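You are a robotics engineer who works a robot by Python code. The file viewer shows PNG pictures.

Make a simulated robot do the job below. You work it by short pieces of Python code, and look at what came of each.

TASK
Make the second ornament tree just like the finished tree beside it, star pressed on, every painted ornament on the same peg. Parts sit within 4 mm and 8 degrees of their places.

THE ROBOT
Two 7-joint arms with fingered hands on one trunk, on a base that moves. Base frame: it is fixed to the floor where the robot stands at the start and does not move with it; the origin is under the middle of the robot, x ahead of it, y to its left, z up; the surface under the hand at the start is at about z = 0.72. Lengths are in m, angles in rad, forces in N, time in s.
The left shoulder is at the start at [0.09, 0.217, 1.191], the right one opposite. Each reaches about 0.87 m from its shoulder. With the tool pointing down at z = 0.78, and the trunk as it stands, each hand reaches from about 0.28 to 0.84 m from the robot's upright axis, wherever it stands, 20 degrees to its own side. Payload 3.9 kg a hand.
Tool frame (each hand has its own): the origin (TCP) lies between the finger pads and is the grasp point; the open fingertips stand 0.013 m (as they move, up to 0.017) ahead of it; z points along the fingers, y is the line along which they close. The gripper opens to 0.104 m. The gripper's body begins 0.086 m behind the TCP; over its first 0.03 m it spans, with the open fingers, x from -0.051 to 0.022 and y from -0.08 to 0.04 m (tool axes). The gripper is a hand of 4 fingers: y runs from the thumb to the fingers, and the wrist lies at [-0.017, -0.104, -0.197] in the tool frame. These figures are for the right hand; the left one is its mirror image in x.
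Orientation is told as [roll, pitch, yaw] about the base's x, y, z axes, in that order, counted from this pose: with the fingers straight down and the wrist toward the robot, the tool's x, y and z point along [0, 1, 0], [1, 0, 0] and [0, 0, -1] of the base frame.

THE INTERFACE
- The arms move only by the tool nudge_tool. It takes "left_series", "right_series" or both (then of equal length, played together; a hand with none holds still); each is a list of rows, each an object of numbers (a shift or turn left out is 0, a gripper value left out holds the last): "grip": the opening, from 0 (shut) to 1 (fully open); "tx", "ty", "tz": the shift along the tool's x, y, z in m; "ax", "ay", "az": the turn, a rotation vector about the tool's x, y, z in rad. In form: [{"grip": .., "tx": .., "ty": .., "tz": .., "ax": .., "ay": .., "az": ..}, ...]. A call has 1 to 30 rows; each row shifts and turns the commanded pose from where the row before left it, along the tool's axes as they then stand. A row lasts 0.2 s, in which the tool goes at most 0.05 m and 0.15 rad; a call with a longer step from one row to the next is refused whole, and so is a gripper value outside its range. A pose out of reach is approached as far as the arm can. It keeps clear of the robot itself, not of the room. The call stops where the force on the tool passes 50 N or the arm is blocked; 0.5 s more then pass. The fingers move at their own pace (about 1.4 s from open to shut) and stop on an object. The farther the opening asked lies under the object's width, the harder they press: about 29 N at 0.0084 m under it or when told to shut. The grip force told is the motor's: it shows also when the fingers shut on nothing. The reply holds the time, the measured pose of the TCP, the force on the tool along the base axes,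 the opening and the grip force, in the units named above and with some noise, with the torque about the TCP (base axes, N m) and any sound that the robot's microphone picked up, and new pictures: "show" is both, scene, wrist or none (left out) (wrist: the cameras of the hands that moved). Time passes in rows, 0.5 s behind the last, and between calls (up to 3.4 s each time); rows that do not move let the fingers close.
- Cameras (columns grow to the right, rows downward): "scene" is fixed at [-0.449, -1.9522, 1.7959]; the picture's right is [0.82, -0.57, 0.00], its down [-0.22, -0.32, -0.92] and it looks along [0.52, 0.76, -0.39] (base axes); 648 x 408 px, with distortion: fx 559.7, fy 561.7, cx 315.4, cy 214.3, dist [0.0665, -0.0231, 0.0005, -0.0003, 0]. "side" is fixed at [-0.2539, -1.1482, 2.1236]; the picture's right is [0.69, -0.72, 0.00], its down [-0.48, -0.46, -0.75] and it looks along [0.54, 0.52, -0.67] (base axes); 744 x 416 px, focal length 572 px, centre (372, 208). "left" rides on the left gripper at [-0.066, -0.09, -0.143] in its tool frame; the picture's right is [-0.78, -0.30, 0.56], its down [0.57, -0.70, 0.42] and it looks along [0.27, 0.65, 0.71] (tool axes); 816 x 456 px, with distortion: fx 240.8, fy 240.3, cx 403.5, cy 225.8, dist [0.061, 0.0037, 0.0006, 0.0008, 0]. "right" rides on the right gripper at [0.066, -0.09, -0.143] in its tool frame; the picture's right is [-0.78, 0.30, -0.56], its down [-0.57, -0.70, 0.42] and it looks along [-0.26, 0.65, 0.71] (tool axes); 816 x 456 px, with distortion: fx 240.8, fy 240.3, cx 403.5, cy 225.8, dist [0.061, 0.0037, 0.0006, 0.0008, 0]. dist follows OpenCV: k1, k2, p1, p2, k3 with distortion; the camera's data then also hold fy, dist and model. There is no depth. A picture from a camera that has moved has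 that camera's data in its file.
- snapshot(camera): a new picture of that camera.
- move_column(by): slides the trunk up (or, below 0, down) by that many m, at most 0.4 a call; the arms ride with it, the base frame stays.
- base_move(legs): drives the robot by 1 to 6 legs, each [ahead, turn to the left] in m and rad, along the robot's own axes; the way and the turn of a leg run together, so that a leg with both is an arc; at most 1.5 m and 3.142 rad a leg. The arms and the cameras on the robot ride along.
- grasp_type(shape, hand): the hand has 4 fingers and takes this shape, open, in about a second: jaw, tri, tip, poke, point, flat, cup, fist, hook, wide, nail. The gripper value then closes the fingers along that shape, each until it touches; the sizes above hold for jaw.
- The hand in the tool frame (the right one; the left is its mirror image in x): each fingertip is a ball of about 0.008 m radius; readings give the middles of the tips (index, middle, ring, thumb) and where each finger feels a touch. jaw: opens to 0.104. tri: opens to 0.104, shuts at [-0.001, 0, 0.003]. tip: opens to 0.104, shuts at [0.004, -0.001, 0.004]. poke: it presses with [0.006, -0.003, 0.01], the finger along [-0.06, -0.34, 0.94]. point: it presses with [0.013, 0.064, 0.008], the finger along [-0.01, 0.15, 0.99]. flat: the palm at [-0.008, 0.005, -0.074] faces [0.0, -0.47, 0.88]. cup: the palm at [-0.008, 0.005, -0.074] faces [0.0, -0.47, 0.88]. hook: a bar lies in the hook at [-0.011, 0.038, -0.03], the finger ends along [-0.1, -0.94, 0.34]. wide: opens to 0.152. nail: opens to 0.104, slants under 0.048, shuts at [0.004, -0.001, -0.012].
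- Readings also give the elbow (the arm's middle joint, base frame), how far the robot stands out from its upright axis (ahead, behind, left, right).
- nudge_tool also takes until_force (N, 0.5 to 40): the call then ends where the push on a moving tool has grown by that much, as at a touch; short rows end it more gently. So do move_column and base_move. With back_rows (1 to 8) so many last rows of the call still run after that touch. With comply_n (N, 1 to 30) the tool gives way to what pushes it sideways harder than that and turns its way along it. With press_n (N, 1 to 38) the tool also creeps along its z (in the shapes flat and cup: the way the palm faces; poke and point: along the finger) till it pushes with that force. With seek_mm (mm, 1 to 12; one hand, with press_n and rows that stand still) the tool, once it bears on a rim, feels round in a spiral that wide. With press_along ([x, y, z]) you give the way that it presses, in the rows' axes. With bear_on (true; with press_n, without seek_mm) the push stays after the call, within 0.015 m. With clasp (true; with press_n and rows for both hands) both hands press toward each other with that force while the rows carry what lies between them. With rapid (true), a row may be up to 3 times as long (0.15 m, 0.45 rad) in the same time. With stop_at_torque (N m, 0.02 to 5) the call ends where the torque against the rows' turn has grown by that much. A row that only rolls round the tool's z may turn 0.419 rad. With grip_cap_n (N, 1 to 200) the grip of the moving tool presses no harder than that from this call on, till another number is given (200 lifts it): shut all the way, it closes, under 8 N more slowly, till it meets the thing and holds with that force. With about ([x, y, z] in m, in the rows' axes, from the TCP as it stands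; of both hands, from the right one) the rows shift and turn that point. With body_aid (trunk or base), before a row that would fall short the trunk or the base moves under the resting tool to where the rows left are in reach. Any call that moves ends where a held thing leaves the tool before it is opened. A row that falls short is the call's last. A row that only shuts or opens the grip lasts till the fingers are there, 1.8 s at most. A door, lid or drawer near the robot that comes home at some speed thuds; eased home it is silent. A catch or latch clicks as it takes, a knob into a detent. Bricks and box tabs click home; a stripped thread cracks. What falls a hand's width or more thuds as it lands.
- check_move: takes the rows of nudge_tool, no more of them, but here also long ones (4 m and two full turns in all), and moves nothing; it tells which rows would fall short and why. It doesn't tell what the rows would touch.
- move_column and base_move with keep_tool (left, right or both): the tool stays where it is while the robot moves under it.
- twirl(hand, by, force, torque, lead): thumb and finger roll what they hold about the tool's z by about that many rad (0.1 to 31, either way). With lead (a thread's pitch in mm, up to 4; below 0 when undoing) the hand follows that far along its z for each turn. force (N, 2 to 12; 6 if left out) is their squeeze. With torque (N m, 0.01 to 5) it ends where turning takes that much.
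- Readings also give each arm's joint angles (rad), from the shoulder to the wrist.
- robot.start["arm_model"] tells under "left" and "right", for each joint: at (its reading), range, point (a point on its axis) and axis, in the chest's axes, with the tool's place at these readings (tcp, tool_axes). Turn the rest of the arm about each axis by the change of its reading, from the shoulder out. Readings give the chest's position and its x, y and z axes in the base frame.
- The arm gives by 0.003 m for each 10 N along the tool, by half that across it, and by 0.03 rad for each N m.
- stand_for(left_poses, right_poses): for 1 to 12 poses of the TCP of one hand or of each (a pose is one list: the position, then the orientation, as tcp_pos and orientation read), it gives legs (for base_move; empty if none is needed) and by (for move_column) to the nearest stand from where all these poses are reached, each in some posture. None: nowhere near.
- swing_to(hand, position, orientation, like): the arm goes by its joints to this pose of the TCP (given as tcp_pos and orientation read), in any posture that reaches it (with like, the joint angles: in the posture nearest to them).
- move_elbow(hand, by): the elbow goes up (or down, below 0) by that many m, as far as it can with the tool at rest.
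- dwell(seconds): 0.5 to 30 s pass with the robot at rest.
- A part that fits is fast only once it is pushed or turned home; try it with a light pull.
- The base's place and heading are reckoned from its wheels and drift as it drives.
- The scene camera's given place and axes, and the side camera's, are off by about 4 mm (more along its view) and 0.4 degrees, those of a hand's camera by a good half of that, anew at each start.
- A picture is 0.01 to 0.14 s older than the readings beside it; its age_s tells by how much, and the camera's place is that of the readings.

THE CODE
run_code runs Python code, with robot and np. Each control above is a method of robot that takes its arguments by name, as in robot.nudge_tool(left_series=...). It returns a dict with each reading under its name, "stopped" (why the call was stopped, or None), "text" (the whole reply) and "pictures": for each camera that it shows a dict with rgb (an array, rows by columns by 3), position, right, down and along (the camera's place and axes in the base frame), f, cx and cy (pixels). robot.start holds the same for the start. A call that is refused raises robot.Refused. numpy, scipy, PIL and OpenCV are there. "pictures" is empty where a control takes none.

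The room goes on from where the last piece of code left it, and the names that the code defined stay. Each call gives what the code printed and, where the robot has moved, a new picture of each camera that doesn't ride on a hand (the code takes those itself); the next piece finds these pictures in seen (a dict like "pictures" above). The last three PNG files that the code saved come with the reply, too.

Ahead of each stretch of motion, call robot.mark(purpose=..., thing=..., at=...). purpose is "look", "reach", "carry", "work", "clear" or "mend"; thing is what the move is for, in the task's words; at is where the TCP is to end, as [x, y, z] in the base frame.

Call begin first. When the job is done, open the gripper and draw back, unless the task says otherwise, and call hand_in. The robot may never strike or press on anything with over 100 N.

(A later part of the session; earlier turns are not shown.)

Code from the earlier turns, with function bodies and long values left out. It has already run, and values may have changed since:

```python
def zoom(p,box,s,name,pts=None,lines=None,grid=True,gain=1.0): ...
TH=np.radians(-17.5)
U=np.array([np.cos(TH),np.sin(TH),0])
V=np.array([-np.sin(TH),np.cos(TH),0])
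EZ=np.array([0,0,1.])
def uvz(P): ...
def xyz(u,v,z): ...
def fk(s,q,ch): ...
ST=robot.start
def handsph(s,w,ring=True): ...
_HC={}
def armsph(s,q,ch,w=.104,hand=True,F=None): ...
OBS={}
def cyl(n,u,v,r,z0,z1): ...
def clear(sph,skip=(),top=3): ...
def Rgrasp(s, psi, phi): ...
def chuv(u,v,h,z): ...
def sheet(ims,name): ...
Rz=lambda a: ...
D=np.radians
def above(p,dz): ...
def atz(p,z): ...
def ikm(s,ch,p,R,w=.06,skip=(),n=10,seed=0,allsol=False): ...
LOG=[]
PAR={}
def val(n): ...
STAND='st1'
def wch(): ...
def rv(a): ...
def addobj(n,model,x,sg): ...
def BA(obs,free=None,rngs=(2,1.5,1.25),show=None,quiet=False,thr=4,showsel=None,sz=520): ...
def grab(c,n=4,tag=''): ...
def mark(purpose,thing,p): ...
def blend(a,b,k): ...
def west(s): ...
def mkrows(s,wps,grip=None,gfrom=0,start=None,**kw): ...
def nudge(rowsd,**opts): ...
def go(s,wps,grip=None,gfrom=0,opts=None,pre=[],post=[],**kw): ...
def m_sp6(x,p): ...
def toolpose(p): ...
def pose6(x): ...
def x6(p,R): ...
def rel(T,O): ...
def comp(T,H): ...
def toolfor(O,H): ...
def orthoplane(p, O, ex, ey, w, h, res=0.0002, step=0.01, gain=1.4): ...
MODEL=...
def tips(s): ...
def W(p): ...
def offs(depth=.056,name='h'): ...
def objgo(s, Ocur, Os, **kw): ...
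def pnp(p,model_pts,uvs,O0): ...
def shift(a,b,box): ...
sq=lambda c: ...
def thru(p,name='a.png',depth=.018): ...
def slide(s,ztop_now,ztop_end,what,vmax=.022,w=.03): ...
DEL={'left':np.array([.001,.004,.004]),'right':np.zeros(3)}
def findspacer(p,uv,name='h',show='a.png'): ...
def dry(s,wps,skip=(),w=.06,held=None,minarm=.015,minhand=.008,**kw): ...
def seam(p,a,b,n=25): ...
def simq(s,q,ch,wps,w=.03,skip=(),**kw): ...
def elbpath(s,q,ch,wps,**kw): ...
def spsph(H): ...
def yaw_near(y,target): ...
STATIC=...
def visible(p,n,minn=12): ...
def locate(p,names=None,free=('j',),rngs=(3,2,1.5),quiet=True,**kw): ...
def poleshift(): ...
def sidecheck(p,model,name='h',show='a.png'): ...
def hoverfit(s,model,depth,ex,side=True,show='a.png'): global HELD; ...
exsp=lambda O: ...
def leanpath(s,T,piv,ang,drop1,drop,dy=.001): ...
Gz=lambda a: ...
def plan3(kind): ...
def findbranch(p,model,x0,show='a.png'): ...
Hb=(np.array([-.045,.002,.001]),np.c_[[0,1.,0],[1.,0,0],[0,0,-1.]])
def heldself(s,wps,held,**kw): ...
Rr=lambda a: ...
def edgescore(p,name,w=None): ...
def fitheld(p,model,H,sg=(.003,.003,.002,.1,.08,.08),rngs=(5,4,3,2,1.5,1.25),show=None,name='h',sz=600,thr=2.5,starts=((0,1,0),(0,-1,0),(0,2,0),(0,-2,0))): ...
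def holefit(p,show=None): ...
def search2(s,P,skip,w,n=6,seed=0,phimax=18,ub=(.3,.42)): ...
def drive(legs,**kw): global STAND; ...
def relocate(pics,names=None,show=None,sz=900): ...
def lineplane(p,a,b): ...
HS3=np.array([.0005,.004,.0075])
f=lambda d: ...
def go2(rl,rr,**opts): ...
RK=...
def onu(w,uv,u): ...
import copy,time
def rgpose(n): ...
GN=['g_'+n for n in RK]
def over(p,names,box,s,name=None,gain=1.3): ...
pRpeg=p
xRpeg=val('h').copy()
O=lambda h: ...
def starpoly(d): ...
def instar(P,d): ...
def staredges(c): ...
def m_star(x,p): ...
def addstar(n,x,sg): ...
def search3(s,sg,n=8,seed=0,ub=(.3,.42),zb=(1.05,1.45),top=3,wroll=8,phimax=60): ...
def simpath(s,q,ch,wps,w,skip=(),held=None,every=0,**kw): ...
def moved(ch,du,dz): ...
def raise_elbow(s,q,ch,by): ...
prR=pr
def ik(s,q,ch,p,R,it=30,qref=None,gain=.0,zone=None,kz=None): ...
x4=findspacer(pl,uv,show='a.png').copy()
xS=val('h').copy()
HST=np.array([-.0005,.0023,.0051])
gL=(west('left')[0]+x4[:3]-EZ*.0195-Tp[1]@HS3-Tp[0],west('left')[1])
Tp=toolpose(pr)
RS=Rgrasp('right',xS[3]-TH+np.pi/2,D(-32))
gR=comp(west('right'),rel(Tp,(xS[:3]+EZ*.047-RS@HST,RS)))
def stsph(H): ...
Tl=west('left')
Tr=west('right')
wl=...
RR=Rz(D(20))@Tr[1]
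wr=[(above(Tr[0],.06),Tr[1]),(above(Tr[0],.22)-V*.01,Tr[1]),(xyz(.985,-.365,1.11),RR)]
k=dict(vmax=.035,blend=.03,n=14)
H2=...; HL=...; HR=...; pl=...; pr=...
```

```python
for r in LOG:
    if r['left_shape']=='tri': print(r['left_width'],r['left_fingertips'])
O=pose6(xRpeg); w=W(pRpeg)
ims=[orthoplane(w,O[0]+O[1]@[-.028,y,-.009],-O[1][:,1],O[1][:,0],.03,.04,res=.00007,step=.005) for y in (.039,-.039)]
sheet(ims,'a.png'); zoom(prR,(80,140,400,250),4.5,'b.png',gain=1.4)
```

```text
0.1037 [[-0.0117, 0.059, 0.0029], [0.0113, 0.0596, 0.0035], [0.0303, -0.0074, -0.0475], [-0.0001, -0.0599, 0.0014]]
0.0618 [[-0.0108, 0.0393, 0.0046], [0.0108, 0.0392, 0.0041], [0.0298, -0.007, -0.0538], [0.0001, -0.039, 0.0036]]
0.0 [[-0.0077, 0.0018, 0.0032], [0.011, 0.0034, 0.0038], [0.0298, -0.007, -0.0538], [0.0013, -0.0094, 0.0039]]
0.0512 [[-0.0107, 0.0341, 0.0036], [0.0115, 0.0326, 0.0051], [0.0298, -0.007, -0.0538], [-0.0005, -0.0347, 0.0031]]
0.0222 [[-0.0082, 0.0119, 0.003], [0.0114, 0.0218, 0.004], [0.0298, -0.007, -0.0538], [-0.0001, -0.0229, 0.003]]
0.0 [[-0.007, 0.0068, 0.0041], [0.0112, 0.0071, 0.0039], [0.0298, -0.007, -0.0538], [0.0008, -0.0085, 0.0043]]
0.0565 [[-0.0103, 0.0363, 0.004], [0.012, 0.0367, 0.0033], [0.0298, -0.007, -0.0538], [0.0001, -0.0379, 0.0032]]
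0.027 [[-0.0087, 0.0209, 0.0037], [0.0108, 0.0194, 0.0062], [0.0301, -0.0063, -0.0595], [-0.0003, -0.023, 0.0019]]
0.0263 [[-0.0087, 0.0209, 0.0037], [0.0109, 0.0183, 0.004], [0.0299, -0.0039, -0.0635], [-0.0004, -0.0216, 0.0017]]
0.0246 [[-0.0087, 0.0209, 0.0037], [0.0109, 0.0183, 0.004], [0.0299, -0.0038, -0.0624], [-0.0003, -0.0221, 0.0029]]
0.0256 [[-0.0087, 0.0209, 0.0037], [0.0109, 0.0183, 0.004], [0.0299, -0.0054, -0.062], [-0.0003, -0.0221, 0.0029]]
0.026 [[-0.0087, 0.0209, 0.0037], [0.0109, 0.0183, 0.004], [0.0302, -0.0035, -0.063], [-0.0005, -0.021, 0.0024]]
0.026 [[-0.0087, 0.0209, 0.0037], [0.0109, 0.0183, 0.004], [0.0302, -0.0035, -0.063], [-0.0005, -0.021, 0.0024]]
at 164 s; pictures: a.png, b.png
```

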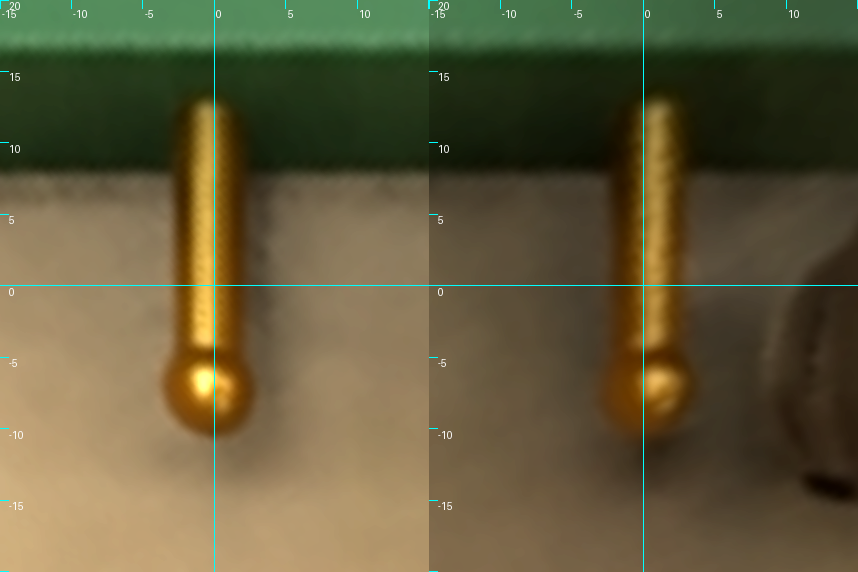

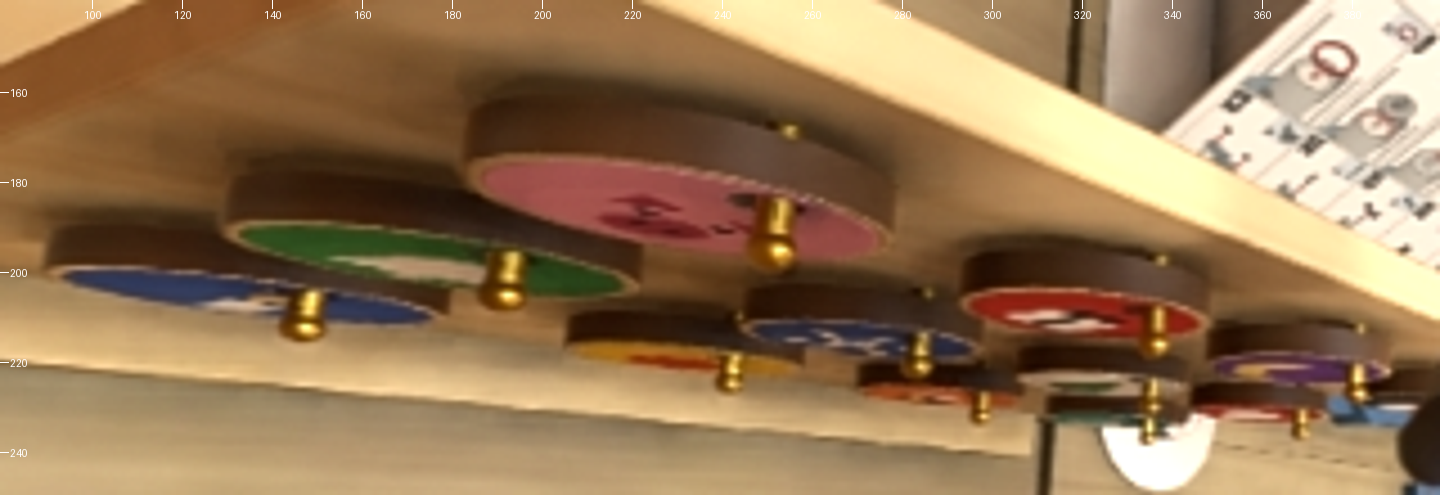

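```python
SHAPE={'left':'jaw','right':'jaw'}
_handsph0=handsph
def handsph_tri(s,w):
    H=_handsph0('right',w).copy()
    mcp=np.array([-.036,.018,-.085]); pip=np.array([-.034,.028,-.042]); tip=np.array([-.030,-.007,-.054])
    H[24:27,:3]=[mcp*(1-f)+pip*f for f in np.linspace(0,1,3)]; H[27:32,:3]=[pip*(1-f)+tip*f for f in np.linspace(0,1,5)]
    if s=='left': H[:,0]*=-1
    return H
def HS(s,w):
    k=(s,round(w,3),SHAPE[s])
    if k not in _HC: _HC[k]=(handsph_tri if SHAPE[s]=='tri' else _handsph0)(s,w)
    return _HC[k]
def Rorn(rho,pitch=0,yaw=0):
    # right hand, z ahead; rho: thumb from the left toward up; pitch>0: fingers point down
    z=U; t=V*np.cos(rho)+EZ*np.sin(rho); y=-t; R=np.c_[np.cross(y,z),y,z]
    return Rz(yaw)@rv(V*pitch)@R
print(uvz(Rorn(0,.2)[:,2]),uvz(Rorn(0)[:,0]))
RC={n:rgpose(n)[0]+U*.004 for n in RK}
TC={n:xyz(.636,.072+MODEL[n][1],.8124+.0742*MODEL[n][0]) for n in MODEL}
SHAPE['right']='tri'
def bestscore(ch,p,R,n=5): 
    e=ikm('right',ch,p,R,w=.055,n=n); return e
t0=time.time()
for st in [(.14,0,-2,1.17),(.04,0.003,-2,1.17),(-.04,0.006,-2,1.17),(.04,0.003,-2,1.07),(.04,0.003,15,1.1)]:
    ch=chuv(st[0],st[1],D(st[2]),st[3]); print(st)
    for n,rho,pt in [('bell',-12,10),('house',-12,10),('flake',10,5),('sun',10,5),('sun',45,5)]:
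        a=bestscore(ch,RC[n],Rorn(D(rho))); b=bestscore(ch,TC[n]-U*.03,Rorn(D(rho),D(pt)))
        print('  ',n,rho,[(round(float(e[0]),2),)+(() if e[1] is None else (e[1].round(1).tolist(),round(float(e[2]),2),round(float(e[3]),3),round(float(e[4]),3))) for e in (a,b)])
SHAPE['right']='jaw'; print(time.time()-t0)
```

```text
[ 0.9801  0.     -0.1987] [0. 0. 1.]
(0.14, 0, -2, 1.17)
   bell -12 [(-0.16, [1.4, 0.5, -2.3, 1.6, 0.2, -2.0, -2.2], 0.05, -0.008, 0.11), (-9.0,)]
   house -12 [(0.27, [1.2, 0.6, -2.4, 1.4, 0.0, -1.7, -2.1], 0.16, 0.013, 0.128), (0.06, [1.6, -0.2, -2.5, 1.7, 1.1, -2.0, -1.8], 0.02, 0.051, 0.051)]
   flake 10 [(0.61, [1.4, 0.8, -2.2, 1.7, 0.1, -1.7, -2.0], 0.26, 0.03, 0.137), (-9.0,)]
   sun 10 [(-0.08, [1.2, 0.6, -2.2, 1.5, 0.1, -1.7, -1.9], 0.31, -0.004, 0.123), (0.09, [2.2, -0.0, -1.9, 1.9, 1.4, -2.0, -1.8], 0.03, 0.17, 0.034)]
   sun 45 [(0.83, [0.5, 0.7, -1.1, 1.6, -0.4, -1.3, -2.2], 0.71, 0.041, 0.126), (0.09, [1.9, 0.2, -1.7, 2.0, 1.1, -2.0, -1.4], 0.03, 0.19, 0.062)]
(0.04, 0.003, -2, 1.17)
   bell -12 [(-0.16, [1.3, 0.3, -2.2, 1.1, 0.2, -1.6, -2.3], 0.32, -0.008, 0.098), (-9.0,)]
   house -12 [(0.18, [1.1, 0.5, -2.4, 0.9, 0.1, -1.4, -2.1], 0.2, 0.009, 0.108), (0.01, [1.3, 0.1, -2.3, 1.4, 0.4, -2.0, -2.3], 0.0, 0.055, 0.073)]
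   flake 10 [(0.63, [1.4, 0.6, -2.1, 1.3, 0.2, -1.5, -2.1], 0.43, 0.031, 0.124), (-9.0,)]
   sun 10 [(0.22, [0.4, -0.2, 0.1, 1.2, 1.6, 0.7, 0.0], 0.23, 0.013, -0.001), (0.06, [1.9, 0.1, -2.0, 1.7, 1.0, -2.0, -2.1], 0.02, 0.172, 0.063)]
   sun 45 [(0.83, [0.7, 0.6, -1.2, 1.2, -0.3, -1.1, -2.2], 0.8, 0.041, 0.108), (0.03, [1.5, 0.3, -1.6, 1.7, 0.7, -2.0, -1.9], 0.01, 0.193, 0.088)]
(-0.04, 0.006, -2, 1.17)
   bell -12 [(-0.09, [1.0, -0.2, -0.0, 0.4, 1.3, 1.0, 0.2], 0.25, -0.004, 0.045), (-9.0,)]
   house -12 [(-9.0,), (0.68, [1.3, 0.1, -2.3, 1.1, 0.4, -1.8, -2.4], 0.24, 0.053, 0.066)]
   flake 10 [(0.65, [1.3, 0.4, -2.1, 0.8, 0.3, -1.2, -2.2], 0.44, 0.032, 0.104), (-9.0,)]
   sun 10 [(-9.0,), (0.21, [1.6, 0.1, -1.8, 1.3, 0.6, -1.9, -2.4], 0.07, 0.175, 0.075)]
   sun 45 [(0.85, [1.2, 0.4, -2.0, 0.8, 0.3, -0.9, -1.8], 0.57, 0.042, 0.103), (0.63, [1.6, 0.2, -1.6, 1.5, 0.6, -1.8, -2.0], 0.22, 0.194, 0.086)]
(0.04, 0.003, -2, 1.07)
   bell -12 [(-0.16, [1.6, 0.5, -2.2, 1.4, 0.2, -1.7, -2.4], 0.29, -0.008, 0.114), (-9.0,)]
   house -12 [(0.12, [0.3, -0.1, 0.2, 1.5, 1.5, 0.5, -0.4], 0.25, 0.006, 0.003), (0.01, [1.7, 0.2, -2.3, 1.8, 0.8, -2.0, -2.1], 0.0, 0.057, 0.08)]
   flake 10 [(0.67, [1.5, 0.8, -2.0, 1.6, 0.2, -1.5, -2.2], 0.48, 0.033, 0.136), (0.01, [1.7, -0.2, -1.9, 1.2, 0.8, -2.0, -2.2], 0.0, 0.125, 0.047)]
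   sun 10 [(-0.04, [1.4, 0.7, -2.1, 1.4, 0.2, -1.5, -2.1], 0.46, -0.002, 0.128), (0.07, [2.1, 0.2, -1.9, 1.8, 1.1, -2.0, -2.2], 0.03, 0.173, 0.053)]
   sun 45 [(0.87, [1.3, 0.9, -1.9, 1.6, 0.2, -1.2, -1.9], 0.7, 0.043, 0.143), (0.06, [1.8, 0.4, -1.5, 1.8, 0.9, -2.0, -1.9], 0.02, 0.193, 0.086)]
(0.04, 0.003, 15, 1.1)
   bell -12 [(-0.16, [1.4, 0.9, -2.2, 1.6, 0.2, -1.9, -2.3], 0.16, -0.008, 0.149), (-0.48, [0.5, -0.4, -0.6, 1.0, 1.6, 1.8, -0.3], 0.02, 0.039, -0.029)]
   house -12 [(0.17, [1.2, 1.1, -2.3, 1.5, -0.0, -1.6, -2.1], 0.31, 0.008, 0.165), (0.06, [1.7, 0.3, -2.5, 1.9, 1.0, -2.0, -1.8], 0.02, 0.052, 0.095)]
   flake 10 [(0.65, [1.3, 1.2, -2.0, 1.8, 0.1, -1.6, -2.2], 0.39, 0.032, 0.17), (0.06, [1.8, 0.1, -2.1, 1.5, 1.2, -2.0, -1.9], 0.02, 0.142, 0.069)]
   sun 10 [(0.09, [0.1, -0.1, 0.3, 1.7, 1.9, 0.7, -0.4], 0.32, 0.005, 0.018), (0.08, [2.1, 0.5, -2.1, 2.0, 1.3, -2.0, -1.9], 0.03, 0.171, 0.07)]
   sun 45 [(0.83, [1.1, 1.3, -1.8, 1.8, 0.1, -1.3, -1.8], 0.73, 0.042, 0.175), (0.07, [1.8, 0.7, -1.7, 2.1, 1.1, -2.0, -1.6], 0.03, 0.191, 0.111)]
4.873655080795288
at 164 s; pictures: none, as the robot has not moved
```

```python
SHAPE['right']='tri'
def hclear(p,R,skip=(),w=.055):
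    H=HS('right',w); sph=np.c_[H[:,:3]@R.T+p,H[:,3]]; keep=H[:,2]<-.015
    return clear(sph[keep],tuple(skip),1)[0]
OB0=copy.deepcopy(OBS); cyl('stack',.66,.072,.017,.767,1.09)
for k in ('t4','t3','t2'): o=OBS[k]; OBS[k]=('b',np.r_[.66,o[1][1:]],np.r_[.016,o[2][1:]],o[3])
t0=time.time()
for st in [(.14,0,-2,1.17),(.04,0.003,-2,1.17),(.04,0.003,-2,1.05)]:
    ch=chuv(st[0],st[1],D(st[2]),st[3]); print(st)
    for n in ['bell','heart','house','flake','sock','sun']:
        row=[]
        for rho in range(-150,181,30):
            Ra=Rorn(D(rho)); Rb=Rorn(D(rho),D(8))
            h=min(hclear(RC[n],Ra,('rackorn',))[0],hclear(TC[n],Rb)[0])
            if h<-.005: row.append('  h   '); continue
            a=ikm('right',ch,RC[n],Ra,w=.055,n=4)[0]; b=ikm('right',ch,TC[n]-U*.02,Rb,w=.055,n=4)[0]
            row.append(f'{max(a,-.9):.1f}/{max(b,-.9):.1f}'.replace('0.','.')+('*' if h<.008 else ''))
        print('  ',n.ljust(6),' '.join(f'{r:>9}' for r in row))
print('         ',' '.join(f'{r:>9}' for r in range(-150,181,30)))
SHAPE['right']='jaw'; OBS.clear(); OBS.update(OB0); print(time.time()-t0)
```

```text
(0.14, 0, -2, 1.17)
   bell     2.0/.1*      h         h         h         h       .1/-.9    .5/-.9   1.1/.2*    1.6/.9   1.6/1.4   2.3/1.7   2.1/1.0
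   heart     .1/.1*      h         h         h      1.1/-.9  1.0/-.9*   1.5/.1*      h         h         h       .9/2.0    .2/1.0
   house       h         h         h         h     -.4/-.9*     .6/.0    1.3/.0    2.0/.7   2.1/1.4  2.4/1.2*   1.8/1.4   1.4/1.6
   flake    2.0/1.4    1.1/.7     .6/.2    .5/-.2    .3/-.7    .5/-.9    1.3/.0    1.7/.3   1.5/1.0   1.7/1.8   2.5/1.8   2.3/2.1
   sock        h         h         h         h      -.3/.5*     .6/.1    1.3/.0    2.0/.3   2.0/1.0    1.3/.8     .6/.9    .1/1.4
   sun         h         h         h         h      -.4/.1*     .3/.1     .7/.1    1.5/.1    2.1/.3    2.3/.9    2.0/.6    1.6/.7
(0.04, 0.003, -2, 1.17)
   bell     2.0/.3*      h         h         h         h       .2/-.9    .5/-.9   1.1/.0*    2.0/.8   2.6/1.4   2.6/1.7   2.5/1.1
   heart     .1/.3*      h         h         h      1.1/-.9   .9/-.9*   1.6/.4*      h         h         h       .9/2.0    .3/1.1
   house       h         h         h         h     -.2/-.8*     .5/.2    1.4/.7   2.0/1.4   2.4/2.1  2.4/1.9*   1.9/2.0   1.2/1.9
   flake    1.9/1.5    1.1/.8     .6/.4    .5/-.0    .5/-.9    .7/-.9    1.3/.3    2.1/.9   2.5/1.5   2.6/2.0   2.6/2.3   2.5/2.3
   sock        h         h         h         h      -.2/.2*     .6/.0    1.4/.3   2.0/1.0   2.2/1.6   1.4/1.5    .6/1.6    .0/2.1
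   sun         h         h         h         h      -.3/.6*     .4/.1     .7/.0    1.5/.4   2.3/1.1   2.4/1.4   2.5/1.3   1.4/1.4
(0.04, 0.003, -2, 1.05)
   bell    2.0/-.0*      h         h         h         h       .2/-.9     .5/.0   1.1/.6*   1.9/1.2   2.0/1.7   2.3/2.0    2.4/.9
   heart    .2/-.0*      h         h         h       .3/-.1   1.4/.0*   2.0/.3*      h         h         h       .8/1.9     .3/.9
   house       h         h         h         h     -.4/-.1*     .4/.0    1.3/.2    2.1/.9   2.3/1.3  2.4/1.1*   1.7/1.2   1.2/1.3
   flake    2.0/1.3    1.1/.6     .6/.2     .5/.3     .1/.3     .8/.0    1.4/.2    2.1/.6   2.0/1.2   2.3/2.0   2.5/1.8   2.3/2.0
   sock        h         h         h         h      -.2/.8*     .6/.0    1.3/.0    2.1/.5   2.4/1.1   1.3/1.0     .6/.9    .1/1.2
   sun         h         h         h         h      -.4/.5*     .3/.1     .8/.1    1.6/.2    2.2/.7   2.4/1.9   2.3/1.5   1.6/1.1
               -150      -120       -90       -60       -30         0        30        60        90       120       150       180
27.849161624908447
at 164 s; pictures: none, as the robot has not moved
```

```python
ch=wch(); zt=val('pole')[2]; yaw=val('pole')[3]
Hb1=(np.array([-.018,.0035,.001]),Hb[1])
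for ub in (.04,.07,.1):
    c2=moved(ch,ub-uvz(ch[0])[0],0); print('stand',uvz(c2[0]))
    q=np.array(ST['left_joint angles']); F=fk('left',q,c2)
    Th=toolfor((atz(val('pole'),zt+.056+.012),Rz(yaw)),HL); Te=(above(Th[0],-(zt+.068-1.0442)),Th[1])
    q=simpath('left',q,c2,[(F[0],F[1]),(above(Th[0],.012)+V*.07,Th[1]),Th,Te],.03,skip=('stack',),vmax=.03)
    g1=toolfor(pose6(np.r_[val('b1')[:4],0,0]),Hb1)
    q=simpath('left',q,c2,[Te,(above(Te[0],.075)+V*.01,Te[1]),(xyz(.66,.25,1.08),Rgrasp('left',D(-150),D(-10))),(above(g1[0],.12)-V*.01,g1[1]),g1],.054,skip=('b1','stack'),vmax=.03,blend=.04)
    T1=toolfor((atz(val('pole'),zt+.018+.012),Rz(yaw)),Hb1)
    q=simpath('left',q,c2,[g1,(above(g1[0],.1)-V*.01,g1[1]),(above(T1[0],.01)+V*.12,T1[1]),T1,(above(T1[0],-.05),T1[1])],.03,skip=('b1','stack'),vmax=.03,blend=.04)
    q=np.array(ST['right_joint angles']); F=fk('right',q,c2)
    Ts=toolfor((atz(val('pole'),zt+.012),Rz(yaw)),HR)
    q=simpath('right',q,c2,[(F[0],F[1]),(above(Ts[0],.015)-V*.06,Ts[1]),Ts,(above(Ts[0],-.03),Ts[1])],.012,skip=('stack',),vmax=.03)
```

```text
stand [0.0402 0.0044 1.1709]
left n 16 arm (0.028, 'lwall', 5) hand (0.006, 'pole', 44) held (9,) jm (0.39, 5) err 0.0 q [ 1.66  1.19 -1.5   1.74  2.24 -0.83 -1.16] elb [0.35 0.4  1.27]
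left n 24 arm (0.019, 'lwall', 12) hand (0.003, 'pole', 7) held (9,) jm (0.55, 3) err 0.0 q [ 1.15  1.31 -1.88  1.42  1.87 -0.13 -0.1 ] elb [0.3  0.46 1.17]
left n 23 arm (0.021, 'lwall', 12) hand (0.009, 'pole', 7) held (9,) jm (0.36, 3) err 0.0 q [ 2.07  1.15 -1.96  2.03  1.3  -0.94  1.42] elb [0.33 0.37 1.35]
right n 18 arm (0.194, 'pole', 13) hand (0.017, 'pole', 7) held (9,) jm (0.45, 4) err 0.0 q [ 2.11  0.33 -1.72  1.36  1.42 -1.46  1.06] elb [ 0.37 -0.16  1.33]
stand [0.0702 0.0034 1.1709]
left n 15 arm (0.029, 'lwall', 5) hand (0.006, 'pole', 44) held (9,) jm (0.39, 5) err 0.0 q [ 1.66  1.27 -1.51  1.88  2.21 -0.79 -1.1 ] elb [0.36 0.42 1.28]
left n 24 arm (0.022, 'lwall', 5) hand (0.003, 'pole', 7) held (9,) jm (0.52, 4) err 0.0 q [ 1.09  1.41 -1.92  1.55  1.24 -0.03  0.48] elb [0.31 0.47 1.18]
left n 23 arm (0.023, 'lwall', 5) hand (0.009, 'pole', 7) held (9,) jm (0.33, 4) err 0.0 q [ 1.93  1.24 -1.79  2.15  1.23 -1.07  1.44] elb [0.36 0.4  1.32]
right n 18 arm (0.194, 'pole', 13) hand (0.017, 'pole', 7) held (9,) jm (0.44, 4) err 0.0 q [ 2.14  0.38 -1.7   1.5   1.44 -1.49  1.14] elb [ 0.4  -0.17  1.35]
stand [0.1002 0.0023 1.1709]
left n 15 arm (0.029, 'lwall', 5) hand (0.006, 'pole', 44) held (9,) jm (0.39, 5) err 0.0 q [ 1.67  1.35 -1.51  2.02  2.17 -0.75 -1.03] elb [0.37 0.43 1.28]
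left n 24 arm (0.016, 'lwall', 5) hand (0.003, 'pole', 7) held (9,) jm (0.4, 4) err 0.0 q [ 0.89  1.5  -1.72  1.64  0.9  -0.05  0.72] elb [0.3  0.49 1.17]
left n 23 arm (0.017, 'lwall', 5) hand (0.009, 'pole', 7) held (9,) jm (0.22, 4) err 0.0 q [ 1.92  1.3  -1.75  2.26  1.2  -1.11  1.49] elb [0.38 0.41 1.32]
right n 18 arm (0.195, 'pole', 13) hand (0.017, 'pole', 7) held (9,) jm (0.42, 4) err 0.0 q [ 2.17  0.42 -1.69  1.61  1.46 -1.51  1.22] elb [ 0.42 -0.18  1.36]
at 164 s; pictures: none, as the robot has not moved
```

```python
ch=wch(); DU=-.36; worst=[]
for s,hs in (('left',spsph(HL)),('right',stsph(HR))):
    q=np.array(ST[s+'_joint angles']); T=west(s)
    worst.append(min(clear(armsph(s,q,moved(ch,d,0),.03),(),1)[0] for d in np.linspace(0,DU,25)))
    worst.append(min(clear(np.c_[hs[:,:3]@T[1].T+T[0]+ch[1][:,0]*d,hs[:,3]],(),1)[0] for d in np.linspace(0,DU,40)))
print(worst)
if min(worst)[0]>.018:
    mark('carry','last spacer and star',west('left')[0]+ch[1][:,0]*DU); drive([[DU,0]])
    pl=grab('left',6); pr=grab('right',6); PAR[pr['id']]['s'][:]=[.002]*3+[.003]*3
    sheet([over(pl,['rack','mtree','t4','b1','polel'],(250,0,816,456),1.5),over(pr,['rack']+GN,(0,0,500,456),1.5)],'a.png')
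```

```text
[(0.027, 'lwall', 5), (0.087, 'mb1', 2), (0.063, 'back', 16), (0.035, 'rack', 0)]
left uvz [0.6359 0.3233 1.02  ] F [0.4, -0.2, 0.0] T [-0.01, 0.0, -0.01] w 0.0249 ff 8.2 q [ 1.49  1.68 -1.48  1.7   2.48 -1.09 -1.68] elb [0.25 0.48 1.27] chz 1.1706
right uvz [ 0.6274 -0.3539  1.1099] F [1.3, 0.1, -0.5] T [-0.02, -0.01, -0.01] w 0.0047 ff 24.9 q [ 2.09  1.41 -2.01  2.06  1.16 -1.48  1.1 ] elb [ 0.27 -0.44  1.34] chz 1.1706
  t 166.4 stopped: None left_touch: [[-0.0057, 0.0151, 0.0049], [0.008, 0.0145, 0.0021], -, [-0.0002, -0.0152, 0.0037]] right_touch: [[0.0091, 0.0064, 0.004], [-0.0093, 0.0033, 0.0028], [-0.0283, -0.0013, -0.0009], [-0.0009, -0.008, 0.0026]]
[0.0504, -0.0219, -0.334]
at 166 s; pictures: scene, side, a.png
```

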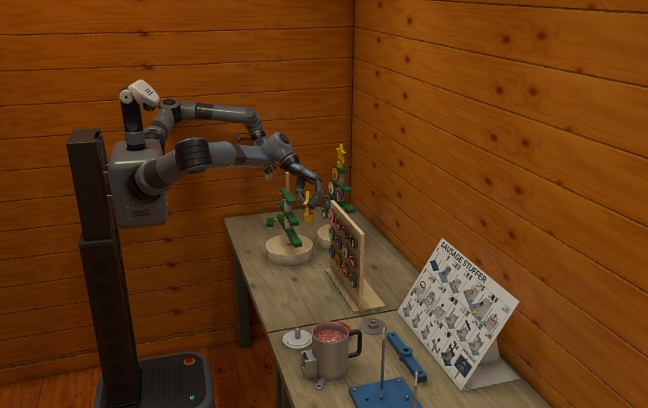

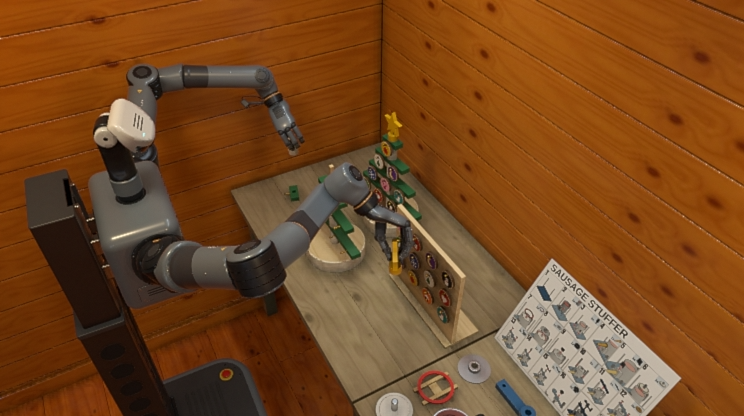

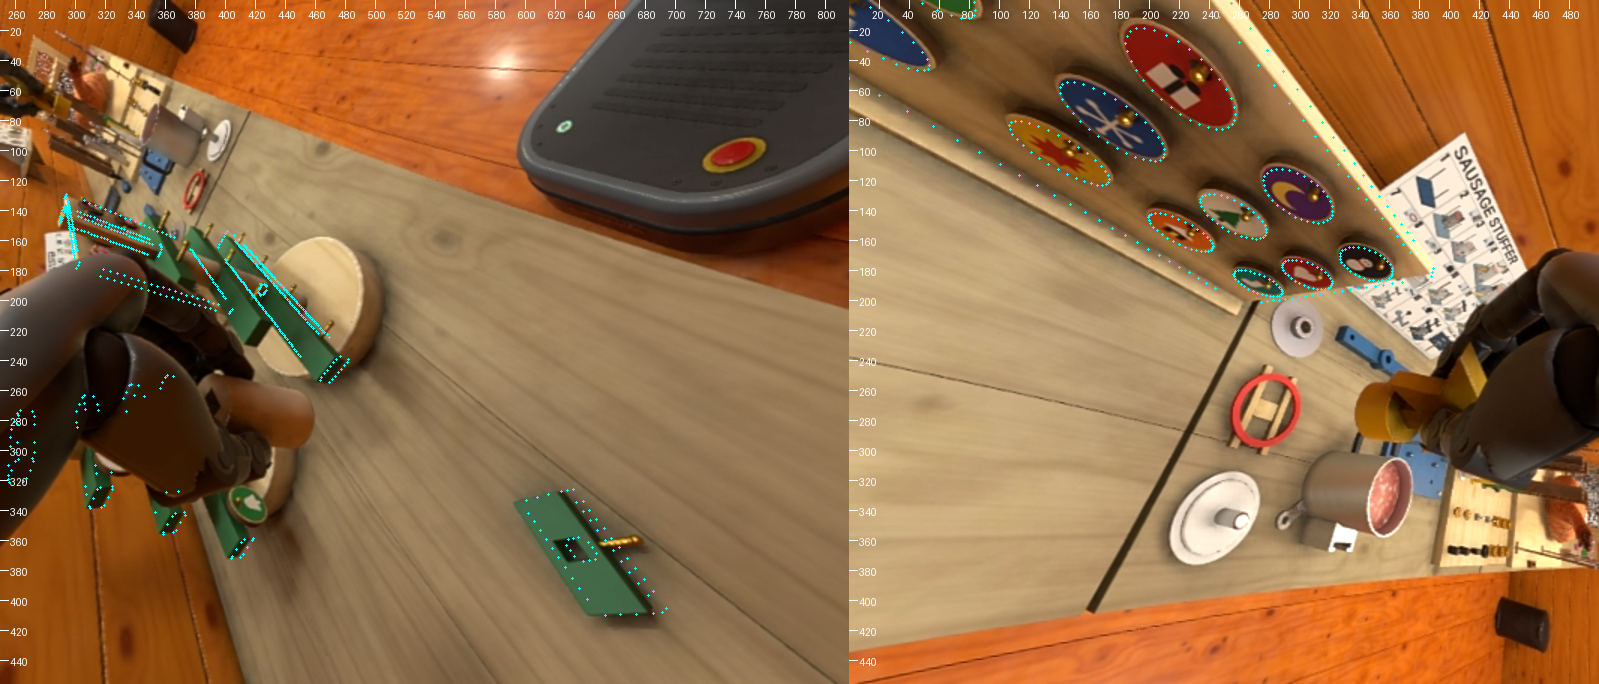

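```python
val(STAND)[:]=[-.001,.001,-.0077]; PAR[STAND]['m'][:]=val(STAND)
pl['extra']=[exsp(comp(toolpose(pl),HL))]
L=relocate([pl],['mtree','t4','b1','m_bell'],show='a.png',sz=900); pl['extra']=[]; print(uvz(wch()[0]))
plE=pl; prE=pr
HELD=HL; Ocur=comp(west('left'),HELD); print(np.degrees(x6(*Ocur)[3:]))
Oh=(atz(val('pole'),zt+.056+.012),Rz(yaw)); Th=toolfor(Oh,HELD)
wp=[(above(Th[0],.014)+V*.07,Th[1]),Th]; kw=dict(vmax=.04,blend=.04)
print(dry('left',wp,w=.03,held=spsph(HELD),**kw),heldself('left',wp,spsph(HELD),**kw))
```

```text
st5 [ 0.0009  0.0046 -0.0064] sd [0.0007 0.0007 0.0011]
j81:mtree:36:0.21 j81:t4:165:0.44 j81:b1:53:0.10 j81:m_bell:23:0.13
[0.0561 0.0023 1.1706]
[-16.1671   0.1298  -0.899 ]
 left n=9 err=0.000 arm=(0.031, 'lwall', 5, 0) hand=(0.041, 'pole', 7, 7) held=(0.008, 'pole', 2, 8) jm=(0.39, 5, 0) q=[ 1.79  1.25 -1.41  1.72  2.31 -1.01 -1.08] elb=[0.35 0.4  1.3 ]
  held vs own body 0.159; vs other arm 0.213
True 0.15906932403485402
at 166 s; pictures: scene, side, a.png
```

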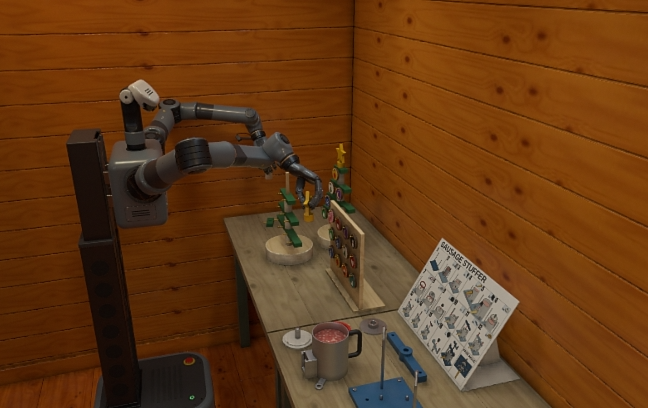

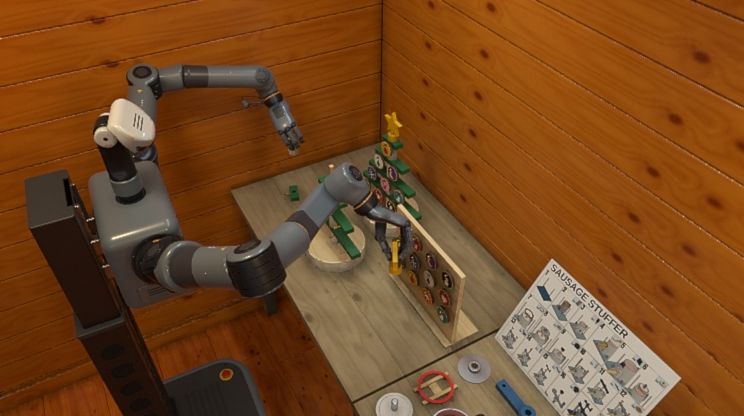

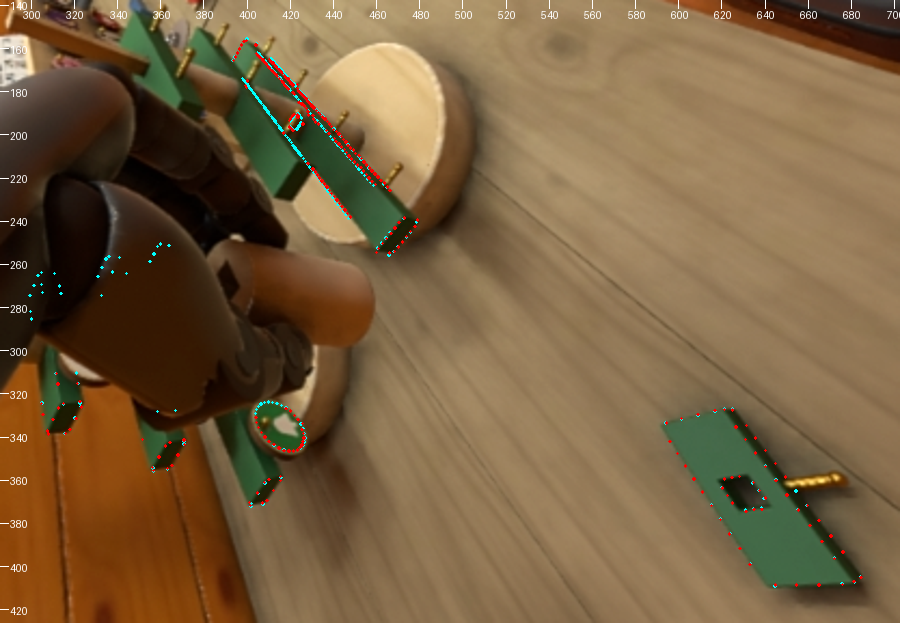

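```python
mark('carry','last spacer',Th[0]); go('left',wp,**kw)
p=hoverfit('left',m_sp6,.056,exsp); over(p,['polel','ptop','h'],(350,200,600,380),4,'b.png')
```

```text
vs plan mm [-0.8  1.3 -0.4] deg [-0.   0.1 -0.1]
left uvz [0.6566 0.0777 1.136 ] F [1.1, -0.2, -0.1] T [0.03, -0.01, -0.01] w 0.0249 ff 8.2 q [ 1.78  1.25 -1.4   1.72  2.31 -1.02 -1.08] elb [0.35 0.4  1.3 ] chz 1.1692
  t 168.8 stopped: None left_touch: [[-0.0057, 0.0152, 0.0055], [0.0085, 0.0147, 0.0019], -, [0.0008, -0.0149, 0.0035]] right_touch: [[0.0085, 0.006, 0.0044], [-0.0101, 0.0019, 0.0033], [-0.029, -0.0011, -0.0011], [-0.0007, -0.0079, 0.003]] left joints allow a turn about the tool's z of: [2.443, -0.698]
 located by ['rack', 'mtree', 'm_sun', 'm_moon', 'm_sock', 'm_house', 'm_snowman', 'm_heart', 'm_pig', 't4', 'polel', 'ptop'] jitter [-0.6  1.   0.8 -1.3  0.7 -0.8]
 held: yaw,tilts deg [-22.1   0.7  -1.3] pos [ 0.6528 -0.1306  1.1489] in tool mm [  7.7   4.1 -11.3] score 0.79
 hole mouth - pole top, uvz mm [ 3.   0.9 11.6] yaw diff -2.8 tilt [ 0.7 -1.3]
 hole mouth - pole top, uvz mm [ 2.9  1.1 12. ] yaw diff -3.1 tilt [ 0.5 -1.3]
at 169 s; pictures: scene, side, a.png, b.png
```

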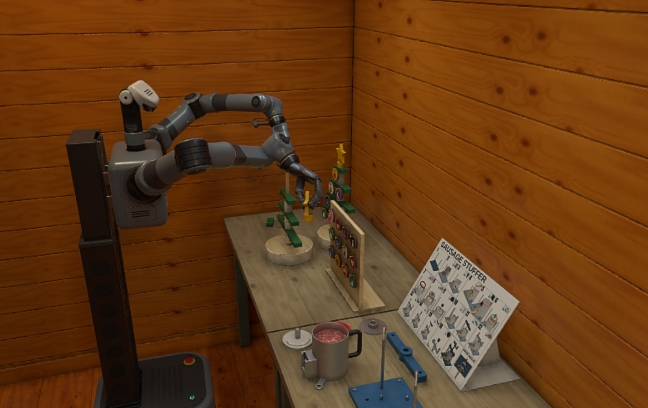

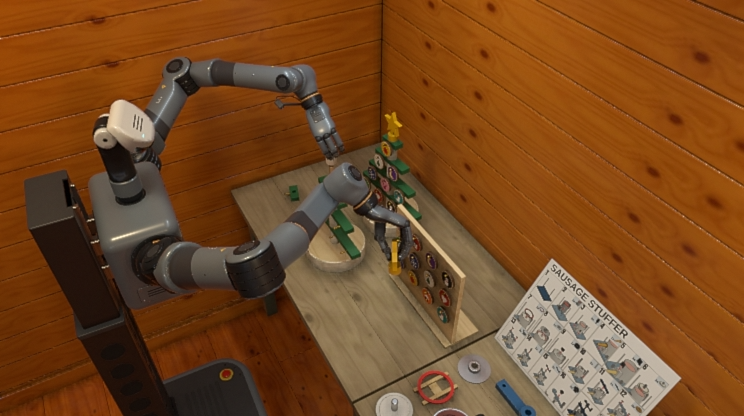

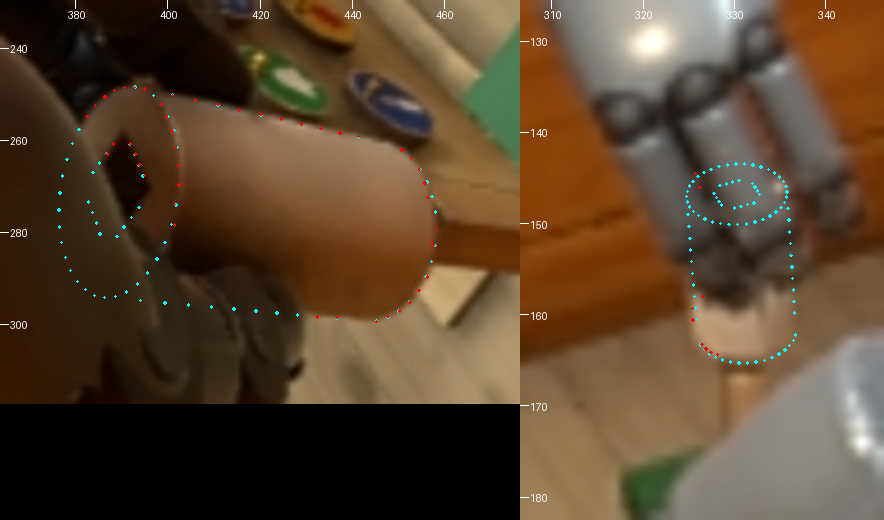

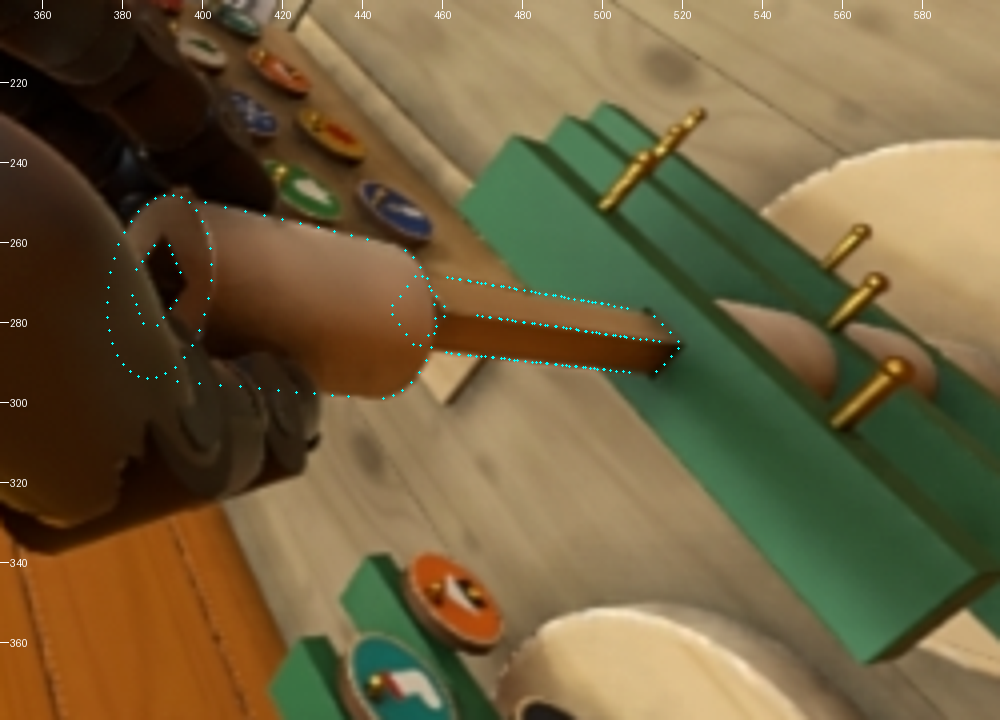

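```python
psp4=p; Ocur=pose6(val('h'))
O=lambda h:(atz(val('pole'),zt+.056+h),Rz(yaw-D(.8)))
mark('carry','last spacer',toolfor(O(-.093),HELD)[0])
r=objgo('left',Ocur,[O(.007),O(.003),O(-.025)],vmax=.005,wmax=.03,blend=.002,opts=dict(until_force=3))
p=grab('left',6); Oc=comp(toolpose(p),HELD); p['extra']=[exsp(Oc)]; locate(p,STATIC+['polel']); p['extra']=[]
H2=fitheld(p,m_sp6,HELD,rngs=(4,3,2,1.5,1.25),show='a.png'); offs(.056)
```

```text
vs plan mm [-0.9 -0.3  0.3] deg [ 0.1  0.  -0. ]
left uvz [0.6555 0.0756 1.0991] F [1.1, -0.6, -0.2] T [-0.01, -0.01, 0.0] w 0.0252 ff 7.7 q [ 1.74  1.26 -1.44  1.78  2.28 -0.92 -1.05] elb [0.35 0.41 1.29] chz 1.1696
  t 171.3 stopped: None left_touch: [[-0.0056, 0.0148, 0.0056], [0.008, 0.014, 0.0023], -, [0.0008, -0.0154, 0.0029]] right_touch: [[0.0097, 0.0062, 0.0039], [-0.01, 0.0022, 0.0023], [-0.0289, -0.0007, -0.0013], [-0.0011, -0.0075, 0.003]] left joints allow a turn about the tool's z of: [2.443, -0.524]
 located by ['rack', 'mtree', 'm_moon', 'm_sock', 'm_house', 'm_snowman', 'm_heart', 'm_pig', 't4', 'polel'] jitter [-0.1  0.8  1.4 -2.2 -0.1 -0.2]
 held: yaw,tilts deg [-23.4   0.2  -0.9] pos [ 0.6506 -0.1313  1.1113] in tool mm [  7.8   5.2 -10.2] score 0.69
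 hole mouth - pole top, uvz mm [  0.9  -1.  -26. ] yaw diff -4.0 tilt [ 0.2 -0.9]
at 171 s; pictures: scene, side, a.png
```

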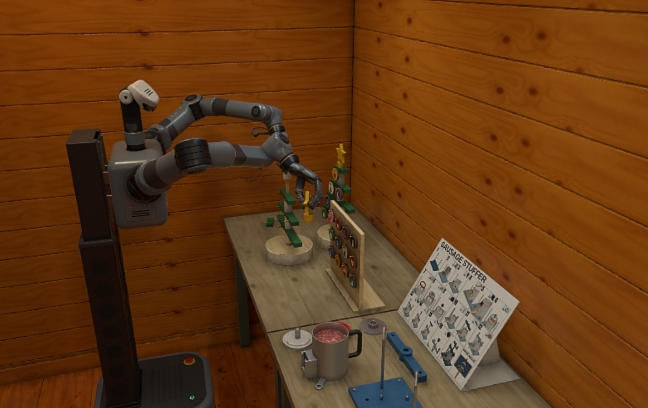

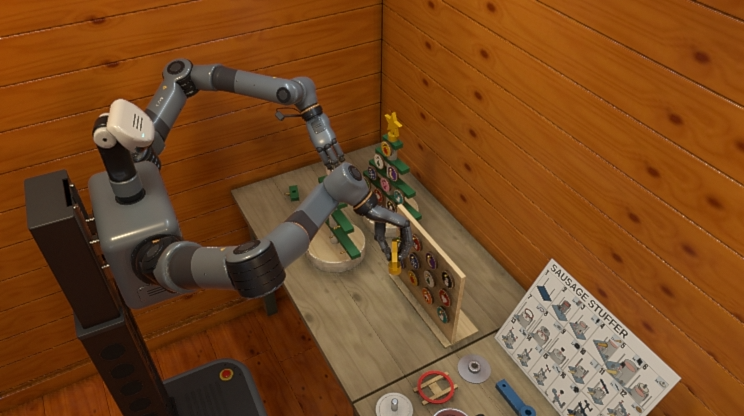

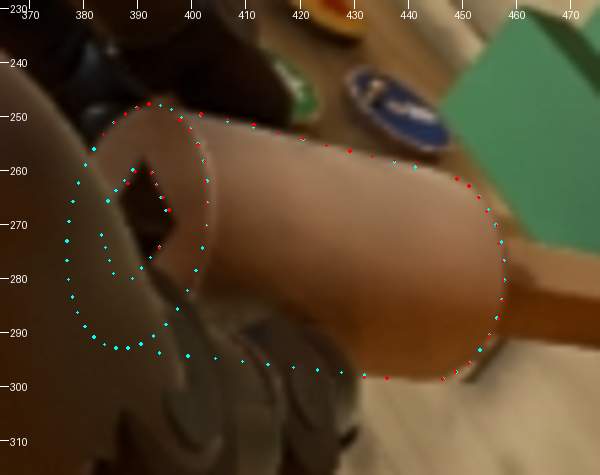

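```python
p0=west('left'); d=val('h')[2]-1.0442
mark('carry','last spacer',above(p0[0],-d)); go('left',[(above(p0[0],-(d-.005)),p0[1])],vmax=.022)
p1=west('left'); go('left',[(above(p1[0],-.008),p1[1])],n=4,ease=False,opts=dict(until_force=2.5))
print(' sank mm',round((p0[0][2]-west('left')[0][2])*1000,1),'expected',round(d*1000,1))
STACK=1.0442; cyl('stack',.66,.072,.017,.767,1.0442)
Te=west('left'); g1=toolfor(pose6(np.r_[val('b1')[:4],0,0]),Hb1); pre1=(above(g1[0],.06),g1[1])
wl=[(above(Te[0],.07)-U*.008,Te[1]),(xyz(.655,.15,1.125),Rgrasp('left',D(-170),D(-16))),(xyz(.66,.30,1.02),Rgrasp('left',D(-135),D(-6))),(above(g1[0],.14)-V*.015,g1[1]),pre1]
kw=dict(vmax=.04,blend=.03); print(dry('left',wl,w=.05,minhand=0,**kw))
simpath('left',np.array(ST['left_joint angles']),wch(),[Te]+wl+[g1],.05,skip=('b1',),every=2,**kw)
```

```text
vs plan mm [-1.4  0.6  0.6] deg [ 0.2 -0.2  0.1]
left uvz [0.6548 0.0764 1.0375] F [1.9, -1.8, -1.4] T [0.0, -0.02, 0.01] w 0.0238 ff 8.2 q [ 1.66  1.25 -1.49  1.83  2.22 -0.8  -1.08] elb [0.35 0.41 1.28] chz 1.1709
  t 173.2 stopped: None left_touch: [[-0.006, 0.0146, 0.0054], [0.0086, 0.014, 0.0009], -, [-0.0006, -0.0159, 0.0037]] right_touch: [[0.0092, 0.0067, 0.0036], [-0.0105, 0.0021, 0.0027], [-0.0295, -0.0013, -0.0007], [-0.0014, -0.0079, 0.0036]] left joints allow a turn about the tool's z of: [2.618, -0.349]
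  vs plan mm [-0.9  1.1  4.2] deg [ 0.1 -0.1  0.1]
left uvz [0.6548 0.0772 1.0333] F [1.1, -2.0, 1.2] T [0.03, -0.02, 0.01] w 0.0239 ff 8.2 q [ 1.65  1.25 -1.49  1.83  2.21 -0.8  -1.08] elb [0.35 0.41 1.27] chz 1.1709
  t 174.7 stopped: stopped in row 4 (left hand): the force on the tool changed by as much as was asked; the commanded pose now lies on the row's line, as far along as the tool got left_touch: [[-0.0062, 0.0149, 0.0046], [0.008, 0.0141, 0.0025], -, [-0.0002, -0.0151, 0.0032]] right_touch: [[0.0083, 0.0055, 0.0041], [-0.0101, 0.0015, 0.0032], [-0.0292, -0.0013, -0.0002], [-0.0013, -0.0083, 0.0029]] left joints allow a turn about the tool's z of: [2.618, -0.349] stopped in row 4 (left hand): the force on the tool changed by as much as was asked; the commanded pose now lies on the row's line, as far along as the tool got
 sank mm 65.6 expected 67.1
 left n=18 err=0.000 arm=(0.02, 'lwall', 12, 17) hand=(0.008, 'stack', 44, 0) held=(9,) jm=(0.58, 3, 15) q=[ 1.32  1.48 -1.98  1.63  1.7  -0.17  0.08] elb=[0.29 0.47 1.22]
True
    0 [0.652 0.077 1.055] [ 1.68  1.26 -1.47  1.83  2.23 -0.84 -1.06] [0.35 0.41 1.28] ((0.097, 'lwall', 5), (0.008, 'stack', 44), (0.63, 5))
    2 [0.649 0.098 1.11 ] [ 1.77  1.33 -1.46  1.84  2.24 -0.92 -0.94] [0.33 0.42 1.3 ] ((0.088, 'lwall', 5), (0.016, 'pole', 7), (0.62, 5))
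    4 [0.655 0.156 1.118] [ 1.82  1.45 -1.53  1.88  2.15 -0.91 -0.71] [0.3  0.44 1.31] ((0.07, 'lwall', 5), (0.039, 'pole', 7), (0.63, 4))
    6 [0.657 0.218 1.077] [ 1.78  1.56 -1.62  1.93  2.05 -0.82 -0.53] [0.27 0.46 1.3 ] ((0.05, 'lwall', 5), (0.08, 't2', 7), (0.58, 4))
    8 [0.659 0.28  1.034] [ 1.73  1.64 -1.71  1.93  1.95 -0.74 -0.35] [0.26 0.47 1.28] ((0.038, 'lwall', 5), (0.099, 't2', 7), (0.59, 4))
    10 [0.658 0.333 0.978] [ 1.64  1.68 -1.81  1.91  1.84 -0.61 -0.19] [0.25 0.48 1.27] ((0.03, 'lwall', 5), (0.121, 'lwall', 47), (0.6, 4))
    12 [0.656 0.382 0.917] [ 1.55  1.67 -1.9   1.86  1.72 -0.45  0.  ] [0.25 0.48 1.26] ((0.027, 'lwall', 5), (0.082, 'lwall', 47), (0.66, 4))
    14 [0.654 0.42  0.851] [ 1.43  1.59 -1.98  1.75  1.64 -0.28  0.15] [0.27 0.48 1.24] ((0.03, 'lwall', 5), (0.052, 'lwall', 47), (0.59, 3))
    16 [0.654 0.43  0.774] [ 1.28  1.43 -1.99  1.58  1.7  -0.13  0.09] [0.3  0.47 1.21] ((0.02, 'lwall', 12), (0.042, 'lwall', 47), (0.58, 3))
    18 [0.654 0.43  0.735] [ 1.18  1.35 -1.95  1.49  1.74 -0.08  0.04] [0.31 0.46 1.18] ((0.02, 'lwall', 12), (0.041, 'lwall', 47), (0.61, 3))
left n 19 arm (0.02, 'lwall', 12) hand (0.008, 'stack', 44) held (9,) jm (0.57, 3) err 0.0 q [ 1.18  1.35 -1.95  1.49  1.74 -0.08  0.04] elb [0.31 0.46 1.18]
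at 175 s; pictures: scene, side
```

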